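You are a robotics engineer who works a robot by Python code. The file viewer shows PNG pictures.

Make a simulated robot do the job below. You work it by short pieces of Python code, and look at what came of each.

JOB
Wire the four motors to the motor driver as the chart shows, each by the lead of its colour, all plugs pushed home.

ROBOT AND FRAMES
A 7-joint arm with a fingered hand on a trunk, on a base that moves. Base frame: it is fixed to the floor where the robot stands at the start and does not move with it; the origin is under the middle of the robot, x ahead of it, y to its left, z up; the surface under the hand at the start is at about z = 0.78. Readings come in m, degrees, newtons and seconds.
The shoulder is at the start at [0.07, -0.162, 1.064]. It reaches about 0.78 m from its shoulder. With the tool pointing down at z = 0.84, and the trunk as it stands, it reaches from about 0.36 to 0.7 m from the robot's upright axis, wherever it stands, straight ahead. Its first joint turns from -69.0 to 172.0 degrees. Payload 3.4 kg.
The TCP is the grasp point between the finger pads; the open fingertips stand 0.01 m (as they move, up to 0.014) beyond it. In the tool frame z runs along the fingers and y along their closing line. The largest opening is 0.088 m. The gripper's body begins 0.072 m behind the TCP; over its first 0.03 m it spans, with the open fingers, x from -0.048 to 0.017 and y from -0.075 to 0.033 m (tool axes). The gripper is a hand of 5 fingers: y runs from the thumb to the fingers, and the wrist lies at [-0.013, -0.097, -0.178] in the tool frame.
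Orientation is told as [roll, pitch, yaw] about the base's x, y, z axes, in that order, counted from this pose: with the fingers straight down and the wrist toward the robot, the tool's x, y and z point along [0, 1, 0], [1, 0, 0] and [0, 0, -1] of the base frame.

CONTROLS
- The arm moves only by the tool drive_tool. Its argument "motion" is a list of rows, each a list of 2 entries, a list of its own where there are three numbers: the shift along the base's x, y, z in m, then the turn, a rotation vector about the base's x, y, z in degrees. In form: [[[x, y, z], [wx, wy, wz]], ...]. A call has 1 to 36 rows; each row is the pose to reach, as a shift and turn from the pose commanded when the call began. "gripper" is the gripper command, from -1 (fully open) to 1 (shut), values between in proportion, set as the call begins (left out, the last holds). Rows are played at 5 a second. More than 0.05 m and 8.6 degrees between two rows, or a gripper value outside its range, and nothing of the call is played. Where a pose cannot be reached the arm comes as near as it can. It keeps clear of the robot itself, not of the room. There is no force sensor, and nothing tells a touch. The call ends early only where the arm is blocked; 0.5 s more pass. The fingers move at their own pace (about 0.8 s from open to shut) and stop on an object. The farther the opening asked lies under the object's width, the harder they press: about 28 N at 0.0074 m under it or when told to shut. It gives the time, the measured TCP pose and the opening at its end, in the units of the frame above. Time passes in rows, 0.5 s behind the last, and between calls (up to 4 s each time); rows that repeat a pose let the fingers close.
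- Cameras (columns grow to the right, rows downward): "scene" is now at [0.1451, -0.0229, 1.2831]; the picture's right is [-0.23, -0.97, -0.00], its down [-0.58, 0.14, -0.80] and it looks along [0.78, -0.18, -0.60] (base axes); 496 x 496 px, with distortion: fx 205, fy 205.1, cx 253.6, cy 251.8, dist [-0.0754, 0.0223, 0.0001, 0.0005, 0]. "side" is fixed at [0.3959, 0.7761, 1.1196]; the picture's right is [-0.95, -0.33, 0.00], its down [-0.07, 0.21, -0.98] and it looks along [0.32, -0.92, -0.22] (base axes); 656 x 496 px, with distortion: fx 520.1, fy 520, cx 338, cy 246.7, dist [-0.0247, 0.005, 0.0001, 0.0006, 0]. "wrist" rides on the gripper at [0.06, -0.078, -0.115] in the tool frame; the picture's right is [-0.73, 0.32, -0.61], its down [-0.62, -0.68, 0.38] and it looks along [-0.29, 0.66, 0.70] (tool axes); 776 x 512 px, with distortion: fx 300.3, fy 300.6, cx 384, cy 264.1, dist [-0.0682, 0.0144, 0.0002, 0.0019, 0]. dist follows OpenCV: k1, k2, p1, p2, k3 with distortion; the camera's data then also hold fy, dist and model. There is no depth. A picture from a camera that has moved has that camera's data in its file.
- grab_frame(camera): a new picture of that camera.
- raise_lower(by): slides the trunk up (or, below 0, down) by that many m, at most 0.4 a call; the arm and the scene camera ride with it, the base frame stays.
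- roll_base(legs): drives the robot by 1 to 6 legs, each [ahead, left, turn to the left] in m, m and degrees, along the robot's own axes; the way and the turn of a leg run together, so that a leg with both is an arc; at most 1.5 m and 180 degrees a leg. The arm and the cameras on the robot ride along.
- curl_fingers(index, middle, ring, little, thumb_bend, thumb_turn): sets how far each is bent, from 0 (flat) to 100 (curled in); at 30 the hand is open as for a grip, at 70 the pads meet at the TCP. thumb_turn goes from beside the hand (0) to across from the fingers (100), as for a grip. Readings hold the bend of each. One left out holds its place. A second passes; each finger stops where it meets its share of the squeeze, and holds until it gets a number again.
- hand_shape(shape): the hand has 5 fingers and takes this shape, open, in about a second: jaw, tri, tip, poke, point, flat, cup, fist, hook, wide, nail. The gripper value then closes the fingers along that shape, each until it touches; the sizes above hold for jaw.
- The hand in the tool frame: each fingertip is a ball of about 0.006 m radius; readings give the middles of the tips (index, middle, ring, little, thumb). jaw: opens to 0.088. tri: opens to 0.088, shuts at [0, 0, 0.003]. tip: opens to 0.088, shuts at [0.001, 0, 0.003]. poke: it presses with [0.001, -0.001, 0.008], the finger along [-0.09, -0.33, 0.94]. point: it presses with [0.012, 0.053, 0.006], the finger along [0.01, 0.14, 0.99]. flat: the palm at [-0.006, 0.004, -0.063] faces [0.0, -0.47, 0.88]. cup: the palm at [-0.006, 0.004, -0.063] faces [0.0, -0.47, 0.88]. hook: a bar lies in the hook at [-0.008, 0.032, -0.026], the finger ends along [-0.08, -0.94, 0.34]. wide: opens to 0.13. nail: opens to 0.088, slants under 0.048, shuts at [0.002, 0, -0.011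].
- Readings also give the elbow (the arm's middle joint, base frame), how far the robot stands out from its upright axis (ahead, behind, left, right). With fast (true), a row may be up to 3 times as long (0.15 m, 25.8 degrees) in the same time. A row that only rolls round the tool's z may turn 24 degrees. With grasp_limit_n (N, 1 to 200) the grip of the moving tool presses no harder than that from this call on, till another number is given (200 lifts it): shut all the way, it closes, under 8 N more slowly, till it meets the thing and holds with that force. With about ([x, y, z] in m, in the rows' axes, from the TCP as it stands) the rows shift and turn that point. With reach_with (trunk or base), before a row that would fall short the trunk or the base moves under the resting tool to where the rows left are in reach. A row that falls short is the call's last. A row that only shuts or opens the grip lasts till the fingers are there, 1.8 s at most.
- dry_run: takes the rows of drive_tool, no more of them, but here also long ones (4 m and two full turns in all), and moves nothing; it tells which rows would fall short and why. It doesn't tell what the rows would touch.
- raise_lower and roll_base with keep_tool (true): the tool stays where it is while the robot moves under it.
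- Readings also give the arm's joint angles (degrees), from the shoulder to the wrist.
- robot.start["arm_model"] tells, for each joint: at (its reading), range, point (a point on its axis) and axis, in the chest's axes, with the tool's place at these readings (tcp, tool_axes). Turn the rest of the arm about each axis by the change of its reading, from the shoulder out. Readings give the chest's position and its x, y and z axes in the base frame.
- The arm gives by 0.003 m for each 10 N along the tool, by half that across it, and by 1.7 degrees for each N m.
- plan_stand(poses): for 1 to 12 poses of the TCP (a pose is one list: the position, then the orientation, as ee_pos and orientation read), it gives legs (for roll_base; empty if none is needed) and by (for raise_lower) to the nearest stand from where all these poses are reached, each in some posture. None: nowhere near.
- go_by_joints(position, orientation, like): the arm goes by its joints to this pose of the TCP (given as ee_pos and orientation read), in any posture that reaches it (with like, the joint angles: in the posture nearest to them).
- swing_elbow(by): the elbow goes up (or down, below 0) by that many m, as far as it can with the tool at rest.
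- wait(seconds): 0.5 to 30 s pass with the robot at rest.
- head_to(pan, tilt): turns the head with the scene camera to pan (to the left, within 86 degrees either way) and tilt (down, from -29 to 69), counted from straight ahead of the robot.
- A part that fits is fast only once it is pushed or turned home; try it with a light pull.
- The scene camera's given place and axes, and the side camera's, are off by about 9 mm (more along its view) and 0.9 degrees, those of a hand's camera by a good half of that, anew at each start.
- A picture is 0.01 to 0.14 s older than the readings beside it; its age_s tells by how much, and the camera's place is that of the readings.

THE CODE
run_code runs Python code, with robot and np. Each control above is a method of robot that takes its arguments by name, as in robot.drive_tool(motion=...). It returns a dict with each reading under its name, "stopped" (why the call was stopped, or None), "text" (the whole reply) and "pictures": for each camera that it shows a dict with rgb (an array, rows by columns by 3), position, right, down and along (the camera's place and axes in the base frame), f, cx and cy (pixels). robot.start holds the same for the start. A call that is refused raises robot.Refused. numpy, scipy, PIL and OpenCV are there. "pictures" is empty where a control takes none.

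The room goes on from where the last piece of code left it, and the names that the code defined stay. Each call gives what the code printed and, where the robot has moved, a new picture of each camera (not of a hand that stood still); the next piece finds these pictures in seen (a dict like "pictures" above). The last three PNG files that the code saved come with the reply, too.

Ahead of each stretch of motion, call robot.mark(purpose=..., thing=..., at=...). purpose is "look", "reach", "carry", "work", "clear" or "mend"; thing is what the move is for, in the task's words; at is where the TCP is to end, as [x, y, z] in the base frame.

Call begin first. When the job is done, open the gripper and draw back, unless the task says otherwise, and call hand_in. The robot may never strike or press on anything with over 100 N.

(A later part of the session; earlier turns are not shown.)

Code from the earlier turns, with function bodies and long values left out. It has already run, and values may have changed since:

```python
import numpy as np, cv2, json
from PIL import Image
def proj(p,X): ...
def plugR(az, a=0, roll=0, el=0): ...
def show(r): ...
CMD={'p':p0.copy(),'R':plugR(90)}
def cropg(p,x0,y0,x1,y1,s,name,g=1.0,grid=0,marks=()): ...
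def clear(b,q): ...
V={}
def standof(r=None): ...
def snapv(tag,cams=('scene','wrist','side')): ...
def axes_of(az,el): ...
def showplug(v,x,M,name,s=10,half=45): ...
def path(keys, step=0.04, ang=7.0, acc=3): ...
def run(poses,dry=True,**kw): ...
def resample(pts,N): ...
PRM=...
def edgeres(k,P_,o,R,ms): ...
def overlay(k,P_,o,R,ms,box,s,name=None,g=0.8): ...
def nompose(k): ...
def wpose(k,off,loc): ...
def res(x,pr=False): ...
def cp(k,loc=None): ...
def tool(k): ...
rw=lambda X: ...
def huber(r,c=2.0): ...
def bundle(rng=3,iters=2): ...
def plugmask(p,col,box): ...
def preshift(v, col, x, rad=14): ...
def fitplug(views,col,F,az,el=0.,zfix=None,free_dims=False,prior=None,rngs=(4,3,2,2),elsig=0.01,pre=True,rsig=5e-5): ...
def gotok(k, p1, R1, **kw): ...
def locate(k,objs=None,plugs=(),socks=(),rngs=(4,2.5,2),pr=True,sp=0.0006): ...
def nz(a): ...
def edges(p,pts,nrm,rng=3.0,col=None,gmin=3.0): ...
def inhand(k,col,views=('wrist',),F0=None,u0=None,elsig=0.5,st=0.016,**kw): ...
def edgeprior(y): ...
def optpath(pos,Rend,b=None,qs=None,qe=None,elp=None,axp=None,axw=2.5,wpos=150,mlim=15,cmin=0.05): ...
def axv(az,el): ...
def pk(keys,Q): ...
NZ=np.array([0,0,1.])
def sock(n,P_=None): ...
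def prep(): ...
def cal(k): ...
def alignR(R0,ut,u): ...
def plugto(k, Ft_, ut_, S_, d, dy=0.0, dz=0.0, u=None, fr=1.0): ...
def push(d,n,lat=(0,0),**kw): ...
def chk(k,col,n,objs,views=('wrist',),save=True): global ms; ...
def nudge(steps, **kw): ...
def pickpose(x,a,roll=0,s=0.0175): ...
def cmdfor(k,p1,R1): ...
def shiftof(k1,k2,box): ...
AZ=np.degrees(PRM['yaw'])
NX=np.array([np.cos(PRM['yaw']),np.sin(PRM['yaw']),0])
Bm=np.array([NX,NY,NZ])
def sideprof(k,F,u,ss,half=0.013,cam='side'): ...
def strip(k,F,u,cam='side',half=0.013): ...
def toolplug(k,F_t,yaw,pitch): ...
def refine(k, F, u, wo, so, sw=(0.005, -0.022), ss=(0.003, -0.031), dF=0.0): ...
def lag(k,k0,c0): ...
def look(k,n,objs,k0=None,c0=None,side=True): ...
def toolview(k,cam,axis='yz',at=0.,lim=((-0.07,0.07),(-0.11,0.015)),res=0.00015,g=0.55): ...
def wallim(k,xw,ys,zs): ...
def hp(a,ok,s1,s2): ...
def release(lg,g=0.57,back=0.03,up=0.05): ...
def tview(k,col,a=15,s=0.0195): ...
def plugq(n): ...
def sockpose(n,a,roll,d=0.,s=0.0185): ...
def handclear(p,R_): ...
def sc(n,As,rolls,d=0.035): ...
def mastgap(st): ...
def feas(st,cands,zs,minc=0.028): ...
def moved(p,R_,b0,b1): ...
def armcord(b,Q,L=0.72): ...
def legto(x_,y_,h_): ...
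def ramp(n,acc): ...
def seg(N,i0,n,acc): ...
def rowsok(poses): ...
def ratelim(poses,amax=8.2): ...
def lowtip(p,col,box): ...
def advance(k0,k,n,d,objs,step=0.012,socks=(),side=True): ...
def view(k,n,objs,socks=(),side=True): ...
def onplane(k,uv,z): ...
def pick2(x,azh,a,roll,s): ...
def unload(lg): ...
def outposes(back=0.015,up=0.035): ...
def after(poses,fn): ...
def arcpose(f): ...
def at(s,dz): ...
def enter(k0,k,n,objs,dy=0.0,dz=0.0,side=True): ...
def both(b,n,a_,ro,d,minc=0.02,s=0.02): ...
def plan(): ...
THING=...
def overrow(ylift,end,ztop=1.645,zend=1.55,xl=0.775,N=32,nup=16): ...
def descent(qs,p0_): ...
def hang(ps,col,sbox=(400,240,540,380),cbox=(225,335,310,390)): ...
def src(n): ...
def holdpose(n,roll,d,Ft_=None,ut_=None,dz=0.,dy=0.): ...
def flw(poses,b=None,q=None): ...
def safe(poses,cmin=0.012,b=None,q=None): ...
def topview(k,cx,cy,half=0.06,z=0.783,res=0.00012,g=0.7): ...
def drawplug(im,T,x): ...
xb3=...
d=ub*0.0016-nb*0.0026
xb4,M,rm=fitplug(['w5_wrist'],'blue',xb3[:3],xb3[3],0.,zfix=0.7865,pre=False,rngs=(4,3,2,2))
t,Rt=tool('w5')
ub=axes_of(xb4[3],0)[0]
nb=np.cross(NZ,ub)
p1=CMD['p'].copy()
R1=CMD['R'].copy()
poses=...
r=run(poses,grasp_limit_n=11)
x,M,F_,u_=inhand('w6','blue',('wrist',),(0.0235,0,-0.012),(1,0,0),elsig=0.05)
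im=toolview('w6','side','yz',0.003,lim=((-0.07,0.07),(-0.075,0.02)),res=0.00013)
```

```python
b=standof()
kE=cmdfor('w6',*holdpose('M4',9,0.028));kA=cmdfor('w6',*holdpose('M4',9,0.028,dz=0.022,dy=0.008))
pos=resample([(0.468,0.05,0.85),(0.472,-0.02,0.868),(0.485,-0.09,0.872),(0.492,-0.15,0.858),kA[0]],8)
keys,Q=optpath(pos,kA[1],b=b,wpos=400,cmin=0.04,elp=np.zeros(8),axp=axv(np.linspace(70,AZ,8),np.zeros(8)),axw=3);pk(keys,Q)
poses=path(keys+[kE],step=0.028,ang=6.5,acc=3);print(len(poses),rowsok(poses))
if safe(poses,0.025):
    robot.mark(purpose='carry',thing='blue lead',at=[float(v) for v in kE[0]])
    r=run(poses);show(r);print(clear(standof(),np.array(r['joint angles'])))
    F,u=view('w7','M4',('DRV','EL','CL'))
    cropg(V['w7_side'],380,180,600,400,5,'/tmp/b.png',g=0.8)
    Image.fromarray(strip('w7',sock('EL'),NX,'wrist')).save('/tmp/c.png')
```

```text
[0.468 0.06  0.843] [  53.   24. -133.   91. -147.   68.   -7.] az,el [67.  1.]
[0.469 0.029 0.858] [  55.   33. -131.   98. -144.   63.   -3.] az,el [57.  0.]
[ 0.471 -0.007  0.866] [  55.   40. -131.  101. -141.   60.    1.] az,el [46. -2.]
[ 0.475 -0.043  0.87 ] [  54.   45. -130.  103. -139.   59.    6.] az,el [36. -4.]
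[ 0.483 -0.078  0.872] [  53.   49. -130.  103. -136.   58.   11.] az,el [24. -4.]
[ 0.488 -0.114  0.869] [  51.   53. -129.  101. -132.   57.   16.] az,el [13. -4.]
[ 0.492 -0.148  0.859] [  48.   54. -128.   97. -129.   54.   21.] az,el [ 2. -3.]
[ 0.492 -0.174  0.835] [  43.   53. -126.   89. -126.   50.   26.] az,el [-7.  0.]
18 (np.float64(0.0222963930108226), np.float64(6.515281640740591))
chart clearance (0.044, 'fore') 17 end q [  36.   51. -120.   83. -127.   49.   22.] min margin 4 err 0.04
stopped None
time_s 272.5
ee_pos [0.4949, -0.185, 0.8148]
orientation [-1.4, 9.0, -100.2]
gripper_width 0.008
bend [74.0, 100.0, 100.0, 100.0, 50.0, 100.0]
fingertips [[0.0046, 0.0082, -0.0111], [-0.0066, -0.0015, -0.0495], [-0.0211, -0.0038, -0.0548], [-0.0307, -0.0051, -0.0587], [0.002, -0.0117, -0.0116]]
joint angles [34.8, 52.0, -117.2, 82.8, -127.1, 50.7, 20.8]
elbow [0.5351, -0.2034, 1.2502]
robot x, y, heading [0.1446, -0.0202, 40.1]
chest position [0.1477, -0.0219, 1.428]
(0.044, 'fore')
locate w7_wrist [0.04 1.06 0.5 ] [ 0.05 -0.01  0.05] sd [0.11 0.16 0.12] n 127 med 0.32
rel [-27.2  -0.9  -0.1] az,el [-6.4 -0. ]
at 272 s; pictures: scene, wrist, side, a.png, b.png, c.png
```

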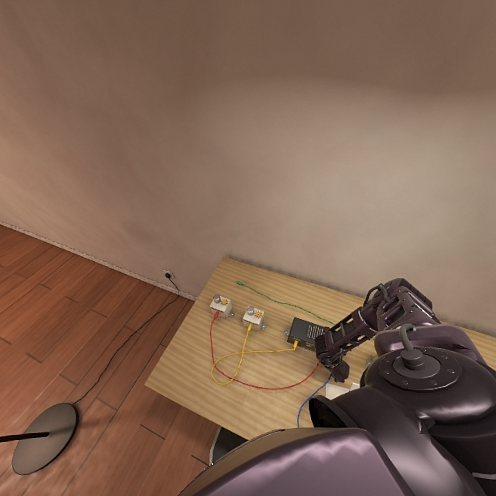

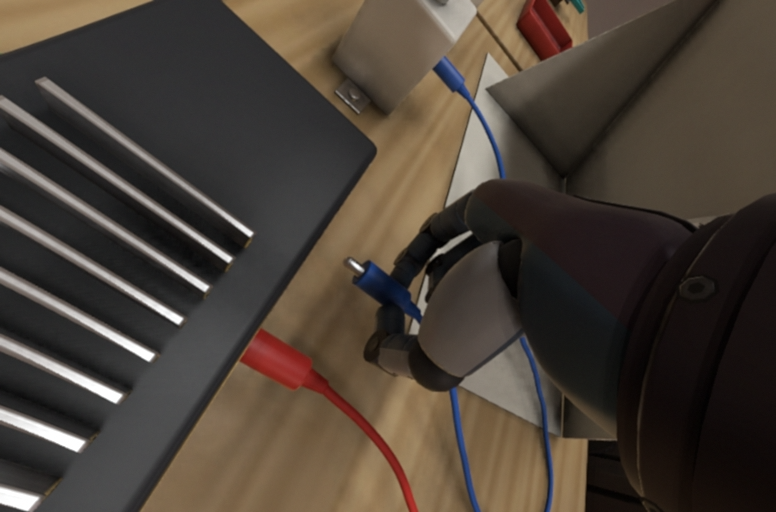

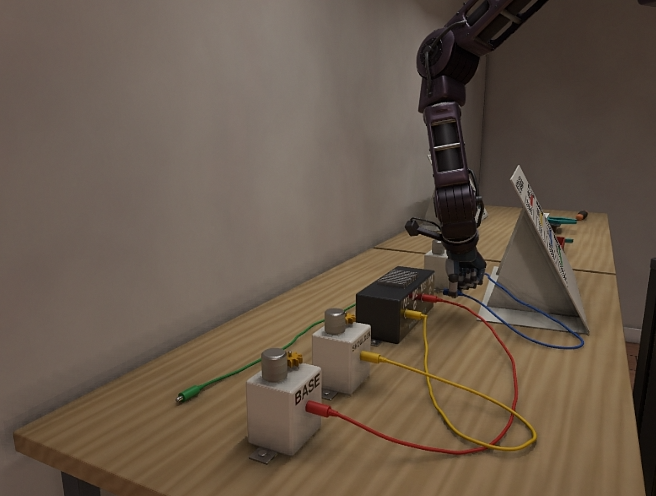

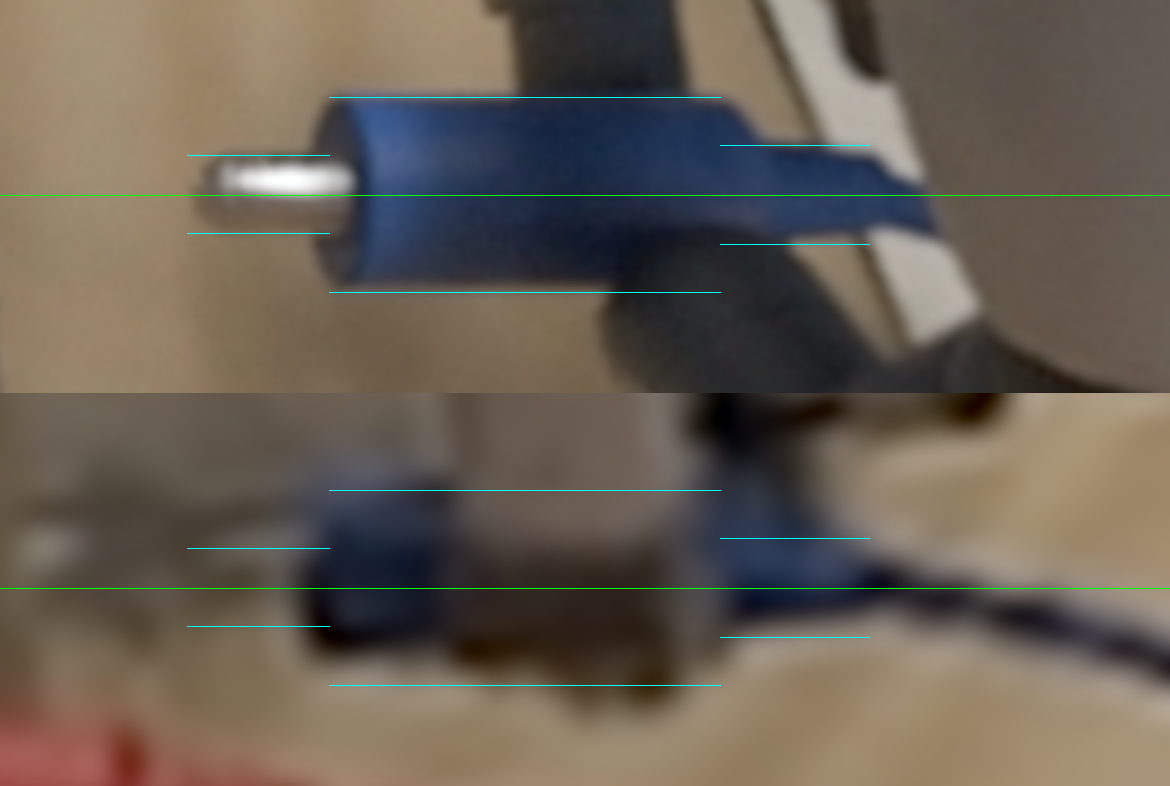

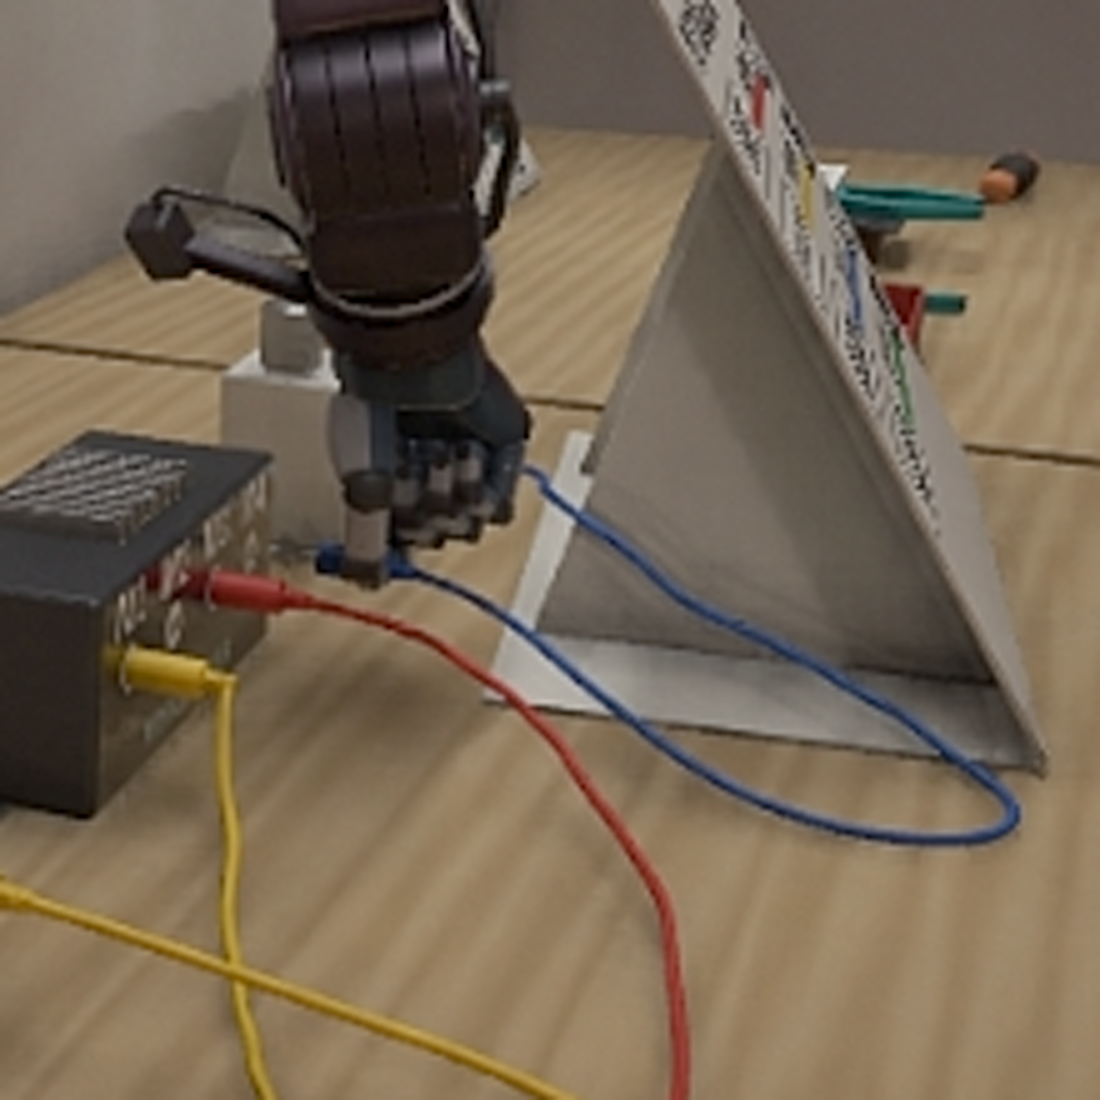

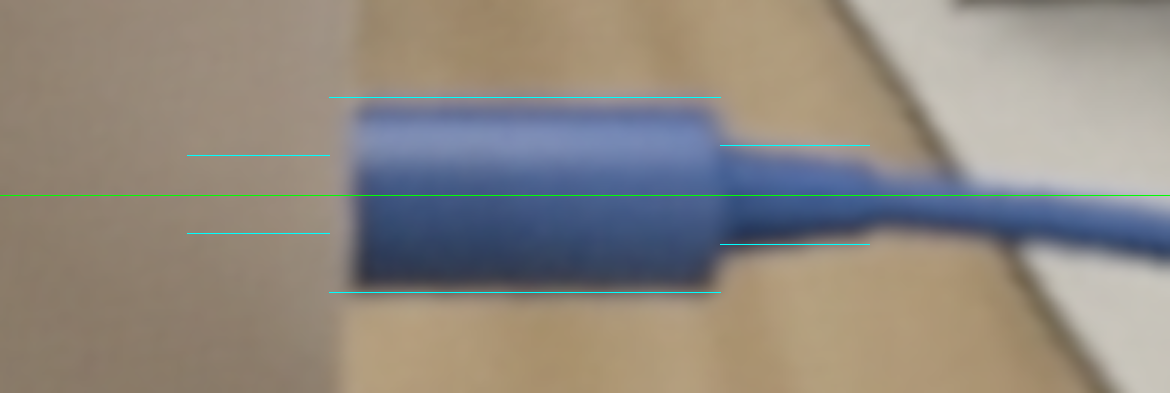

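```python
Image.fromarray(np.vstack([strip('w7',sock('M3'),NX,'wrist'),strip('w7',sock('M3'),NX),strip('w7',sock('M1'),NX)])).save('/tmp/a.png')
ms=locate('w7',('DRV','EL','CL'));overlay('w7_wrist',PRM,*cp('w7_wrist'),ms,(0,0,500,512),2.2,'/tmp/b.png');
```

```text
locate w7_wrist [0.04 1.06 0.5 ] [ 0.05 -0.01  0.05] sd [0.11 0.16 0.12] n 127 med 0.32
at 272 s; pictures: a.png, b.png
```

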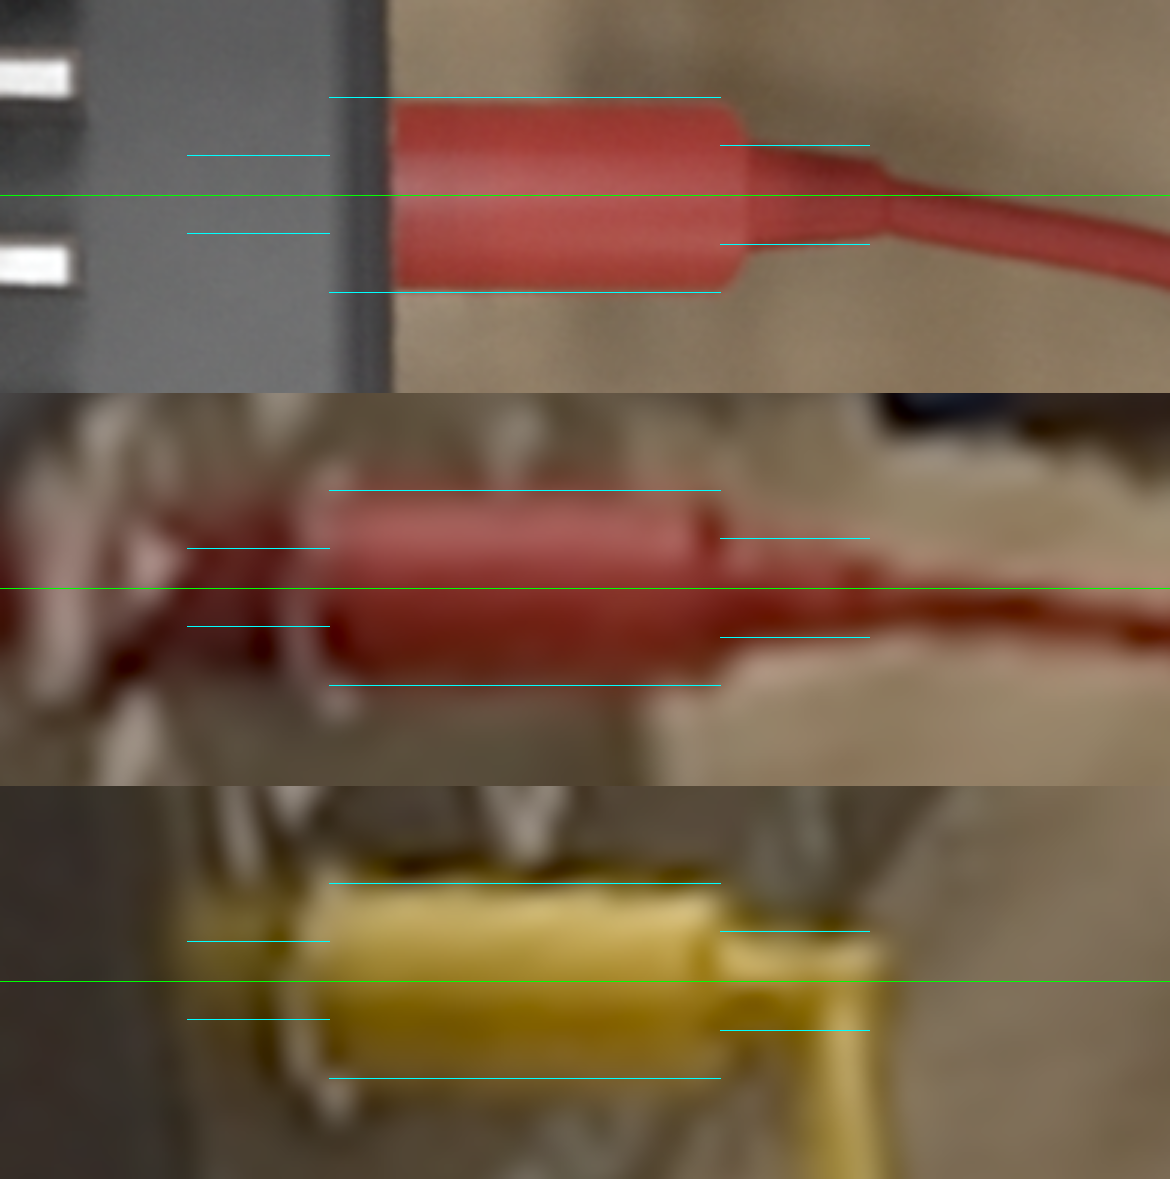

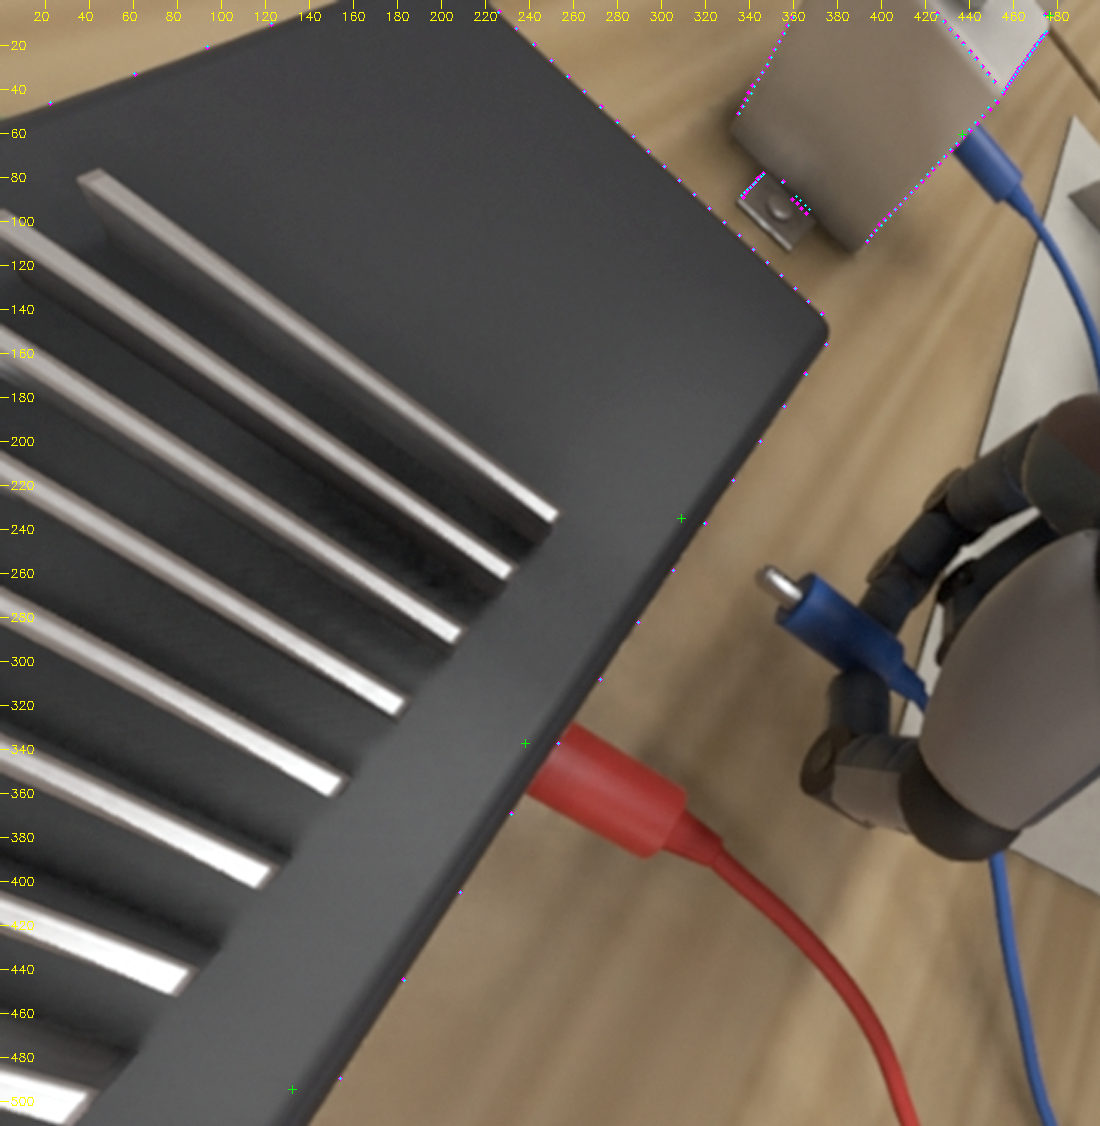

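```python
F,u,Ft,UP=refine('w7',F,u,(0.45,0.3),(1.35,0.9),dF=-0.2);print(Ft)
F,u=advance('w7','w8','M4',0.013,('DRV','EL'))
```

```text
az,el [-6.3  0.8] yaw,pitch [-3.8 -1.6] pinch 0.0216 [-0.0004 -0.0123]
[ 0.024  -0.0019 -0.0129]
chart clearance (0.047, 'fore') 0 end q [  36.   52. -117.   80. -123.   50.   17.] min margin 30 err 0.04
[35.6, 51.9, -116.7, 79.7, -123.2, 49.7, 16.1] 0.008
locate w8_wrist [ 0.04 -0.41 -0.24] [0.02 0.04 0.05] sd [0.11 0.12 0.12] n 147 med 0.22
rel [-13.2  -0.7  -0.9] az,el [-6.8  0.3]
at 274 s; pictures: scene, wrist, side, a.png
```

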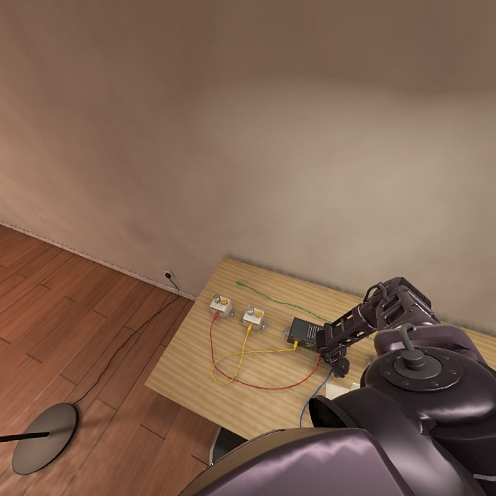

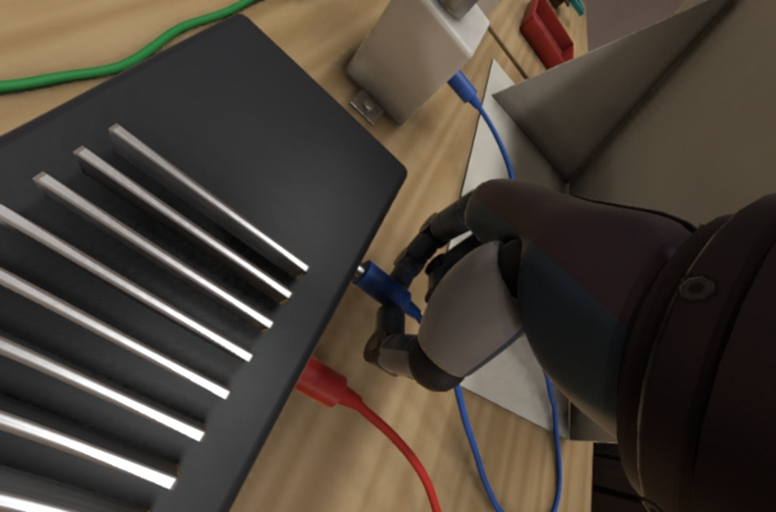

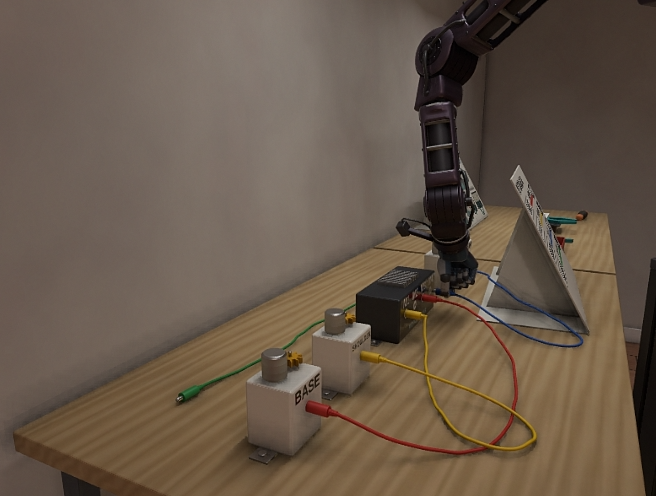

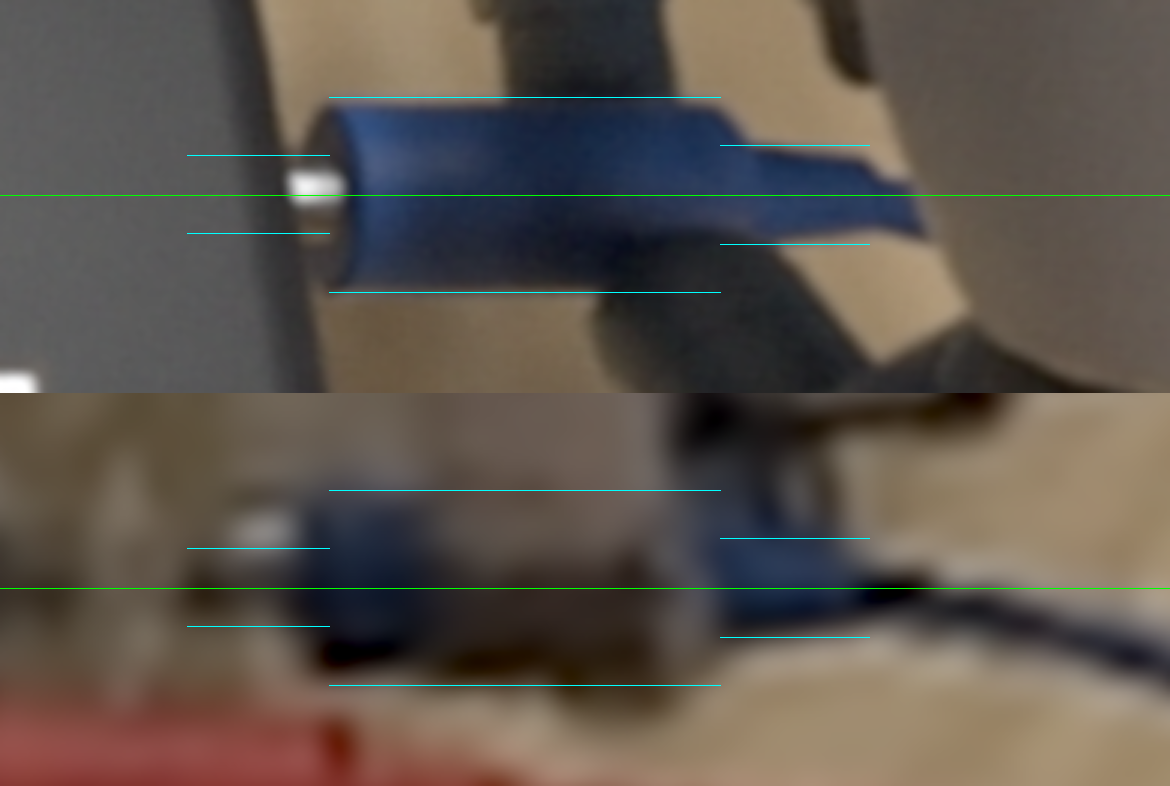

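```python
enter('w8','w9','M4',('DRV','EL'),dy=0.0001,dz=-0.0002)
```

```text
locate w9_wrist [ 0.33 -0.51  0.21] [-0.02 -0.01  0.05] sd [0.14 0.15 0.16] n 152 med 0.24
rigid front rel [-8.   0.2 -0.6] tips [[0.0046, 0.0082, -0.0111], [0.0009, -0.0105, -0.0116]] 0.0079
lag [ 2.5 -0.2  0.2]
at 275 s; pictures: scene, wrist, side, a.png
```

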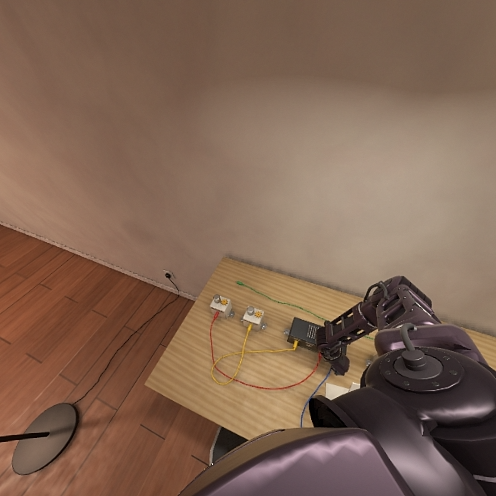

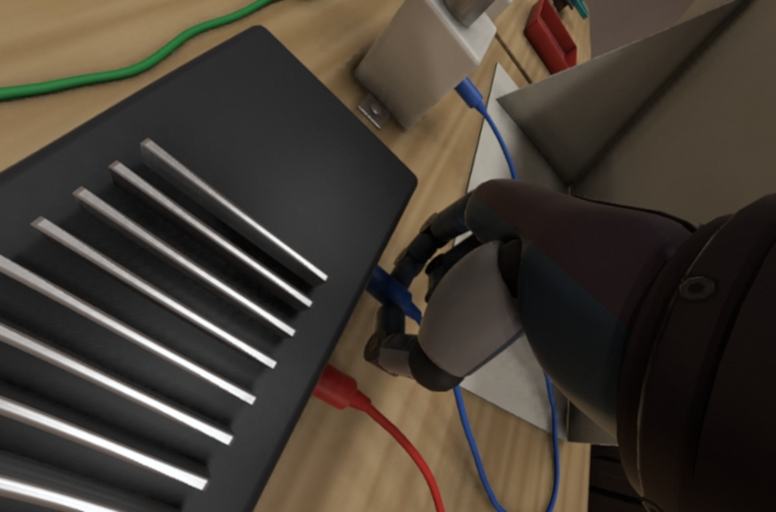

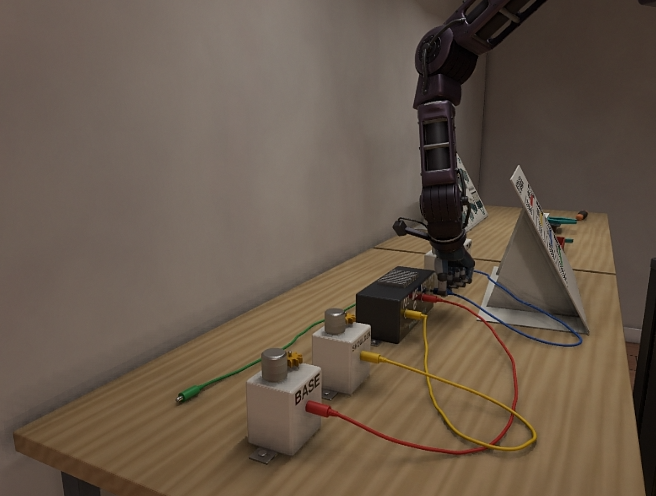

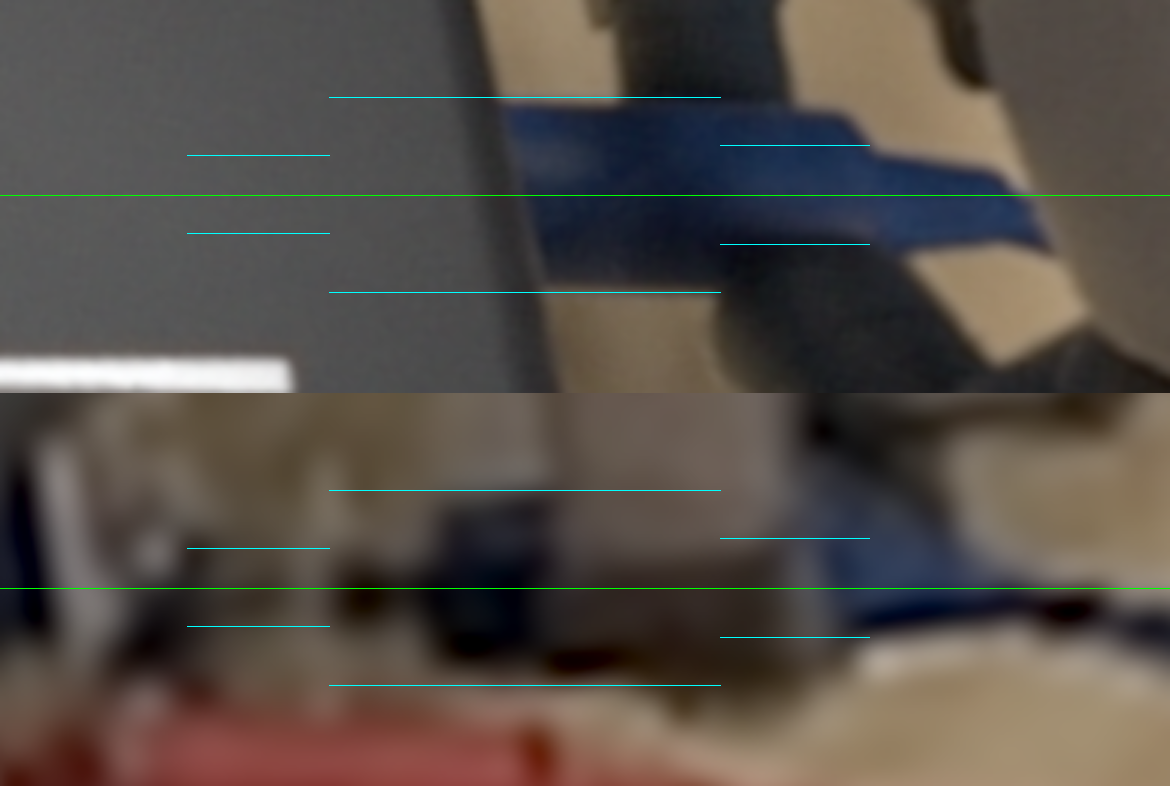

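```python
L=[]
for k in ['y16','y17','y18','y19','y20']:
    t,Rt=tool(k);d=Bm@(t-sock('M1'))*1000;print(k,d.round(1),V[k+'_wrist']['rd'].get('gripper_width'))
    if np.linalg.norm(d)<50: L.append(strip(k,sock('M1'),NX,'wrist'))
Image.fromarray(np.vstack(L)).save('/tmp/a.png')
cropg(V['w9_side'],410,275,470,315,18,'/tmp/b.png',g=0.6,grid=10,marks=[tuple(proj(cal('w9_side'),sock('M4')))]);
```

```text
y16 [-56.7   0.3  -8.9] 0.0096
y17 [-31.1   2.  -11.8] 0.0096
y18 [-25.3   3.5 -12.5] 0.0086
y19 [-16.7   3.4 -11. ] 0.0079
y20 [-16.    3.6 -11.2] 0.0078
at 275 s; pictures: a.png, b.png
```

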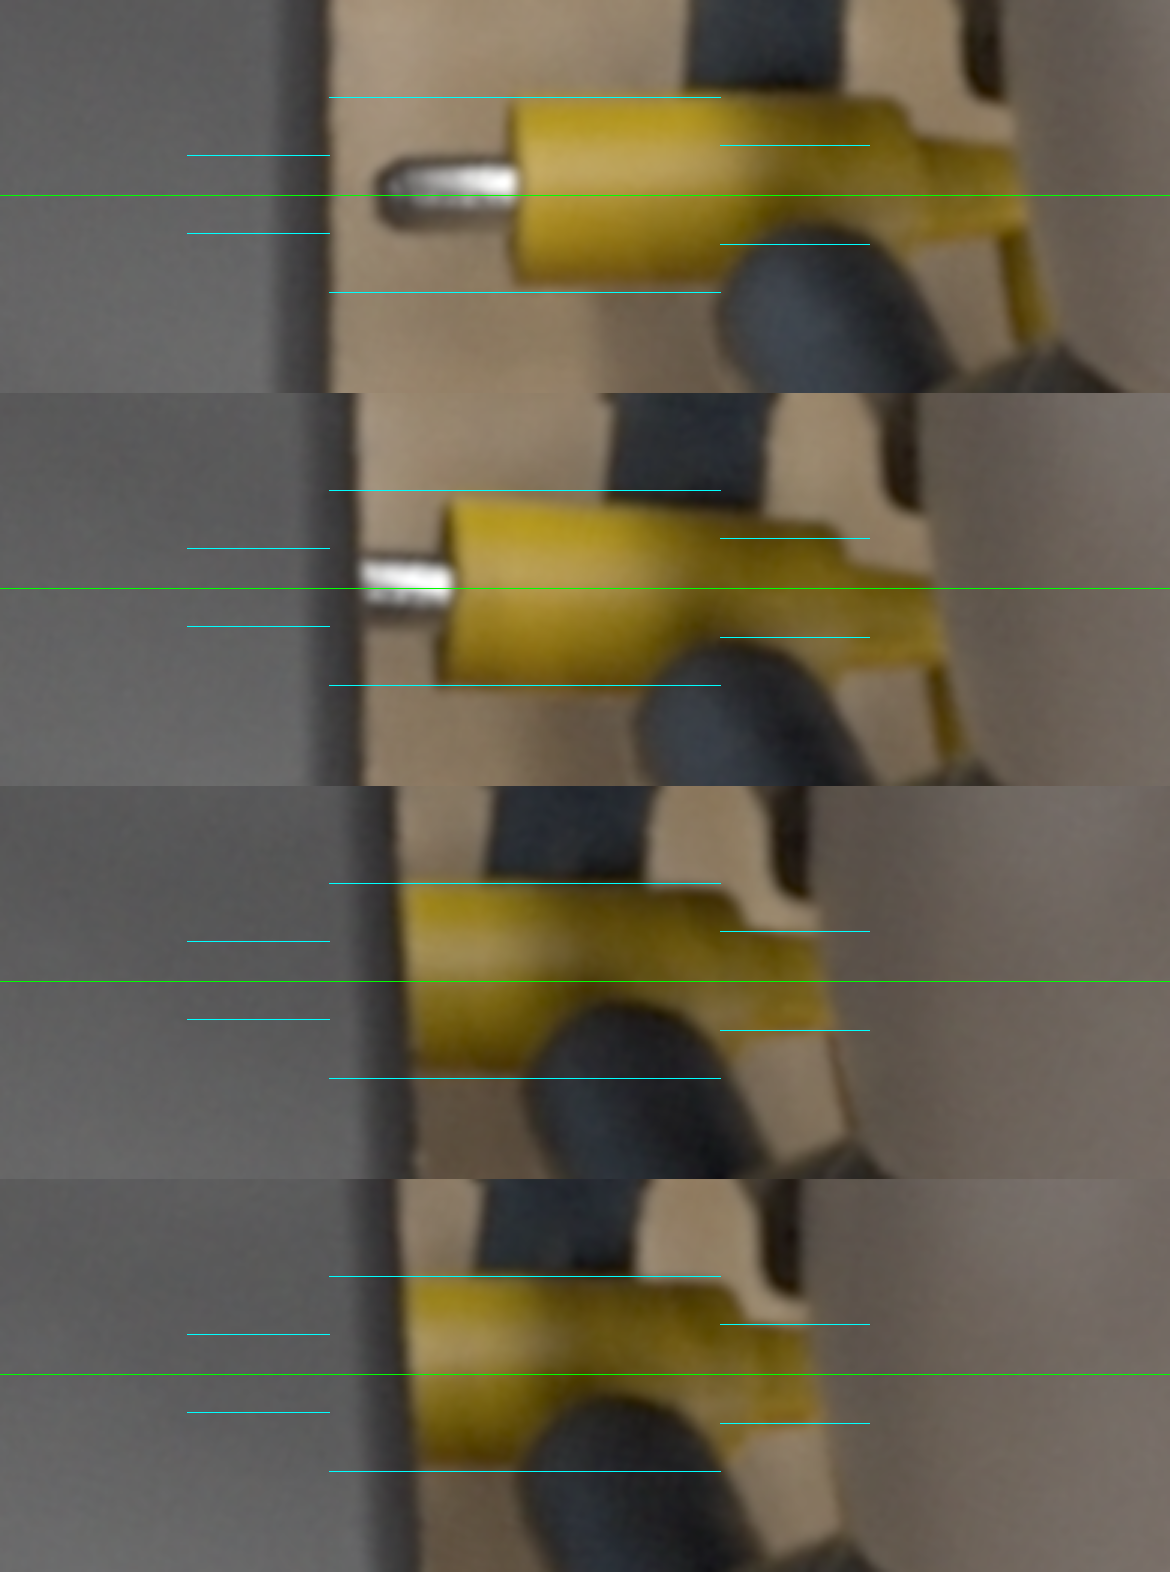

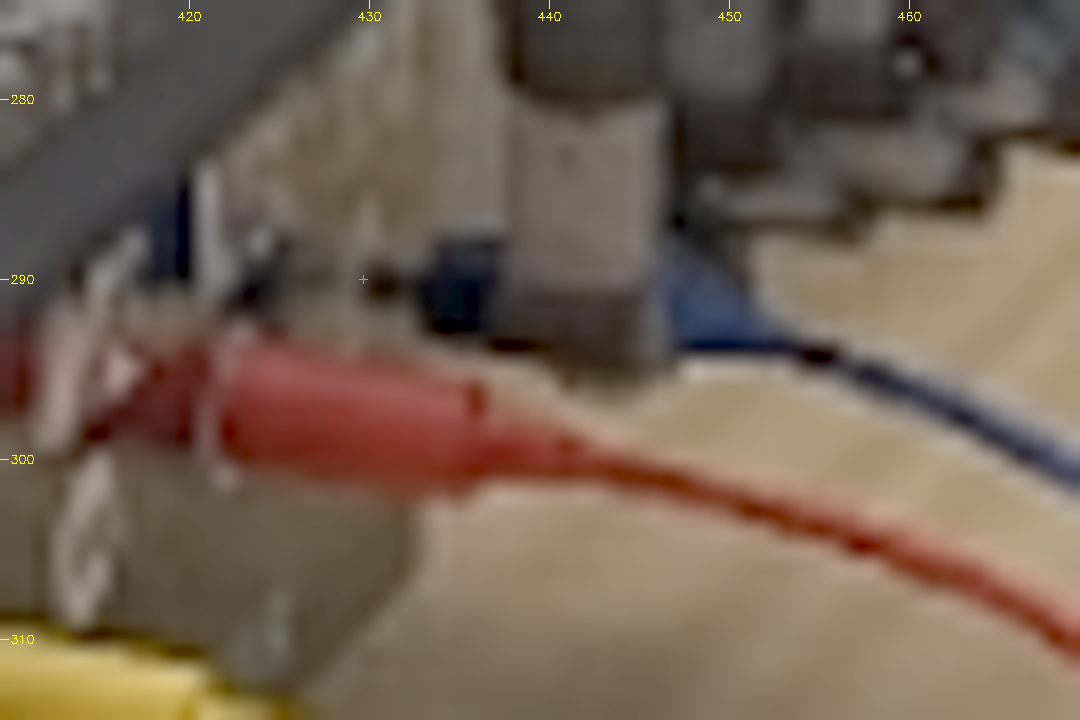

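```python
robot.mark(purpose='work',thing=THING,at=[float(v) for v in CMD['p']+NX*0.007])
c0=CMD['p'].copy()
steps=[(12.4*f,1.1*f,-0.2*f,-2*f,0) for f in np.arange(1,7)/6]
r=nudge(steps,grasp_limit_n=20);look('w10','M4',('DRV','EL'),'w9',c0)
```

```text
locate w10_wrist [ 0.   -0.96 -0.11] [-0.09 -0.01  0.1 ] sd [0.18 0.16 0.21] n 139 med 0.28
rigid front rel [ 0.8 -0.7 -1.2] tips [[0.0027, 0.0086, -0.0098], [-0.0001, -0.01, -0.0128]] 0.0063
lag [3.5 1.3 0.6]
at 276 s; pictures: scene, wrist, side, a.png
```

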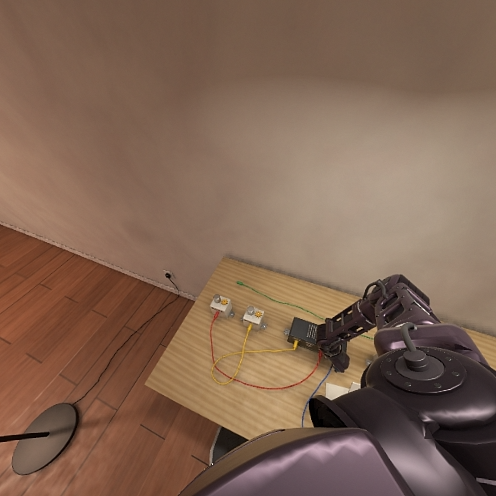

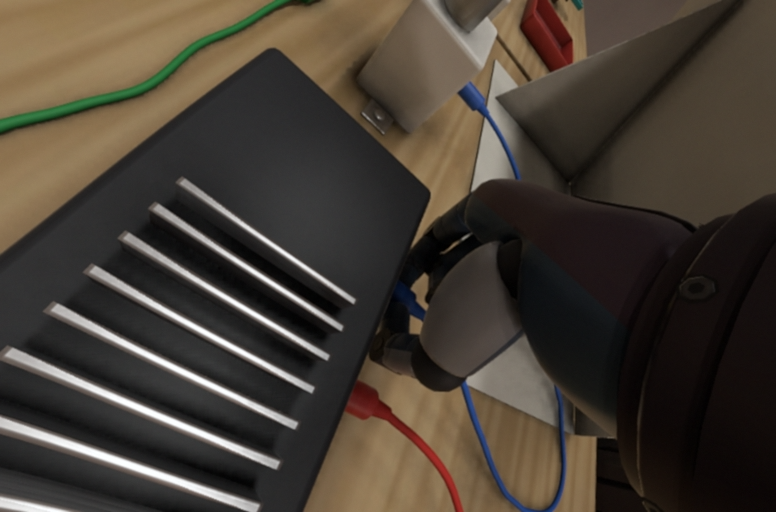

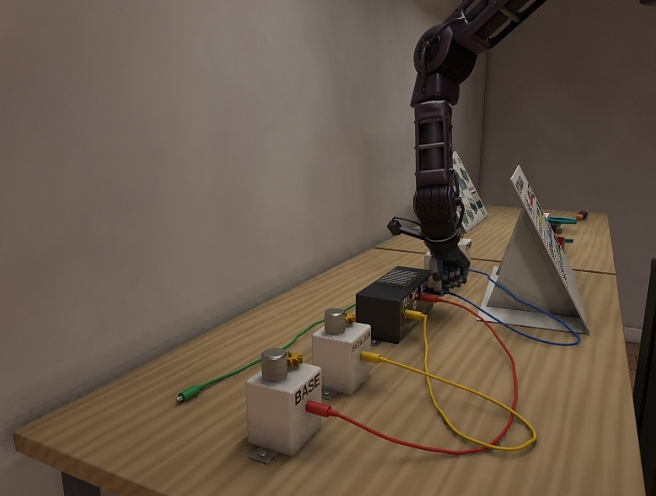

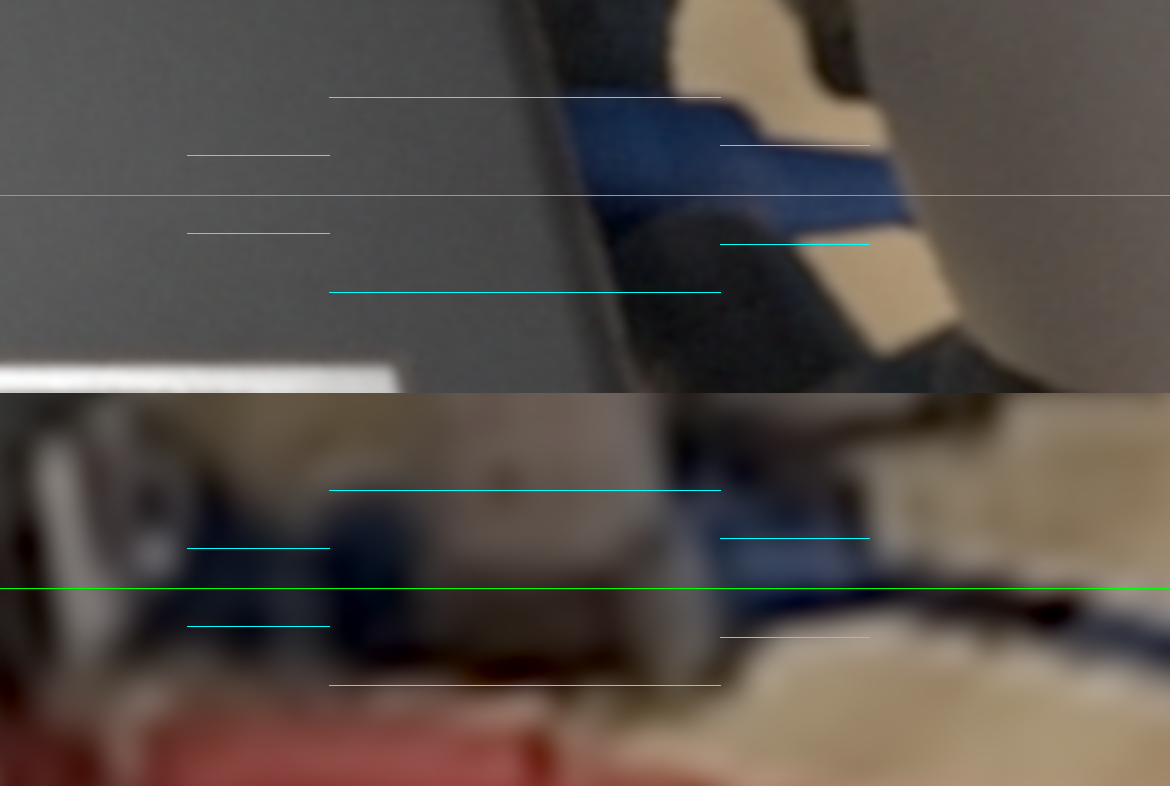

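```python
r=nudge([(1.3,0.2,-0.4,0,0),(2.6,0.4,-0.8,0,0)]);look('w11','M4',('DRV','EL'),'w9',c0)
Image.fromarray(np.vstack([strip('w10',sock('M4'),NX,'wrist'),strip('w11',sock('M4'),NX,'wrist'),strip('w11',sock('M3'),NX,'wrist')])).save('/tmp/b.png')
```

```text
locate w11_wrist [ 0.2  -0.17  0.25] [0.14 0.01 0.01] sd [0.11 0.13 0.11] n 151 med 0.28
rigid front rel [ 2.1  1.  -0.9] tips [[0.0027, 0.0086, -0.0098], [0.0003, -0.0091, -0.0132]] 0.0063
lag [ 4.8 -0.1 -0.6]
at 277 s; pictures: scene, wrist, side, a.png, b.png
```

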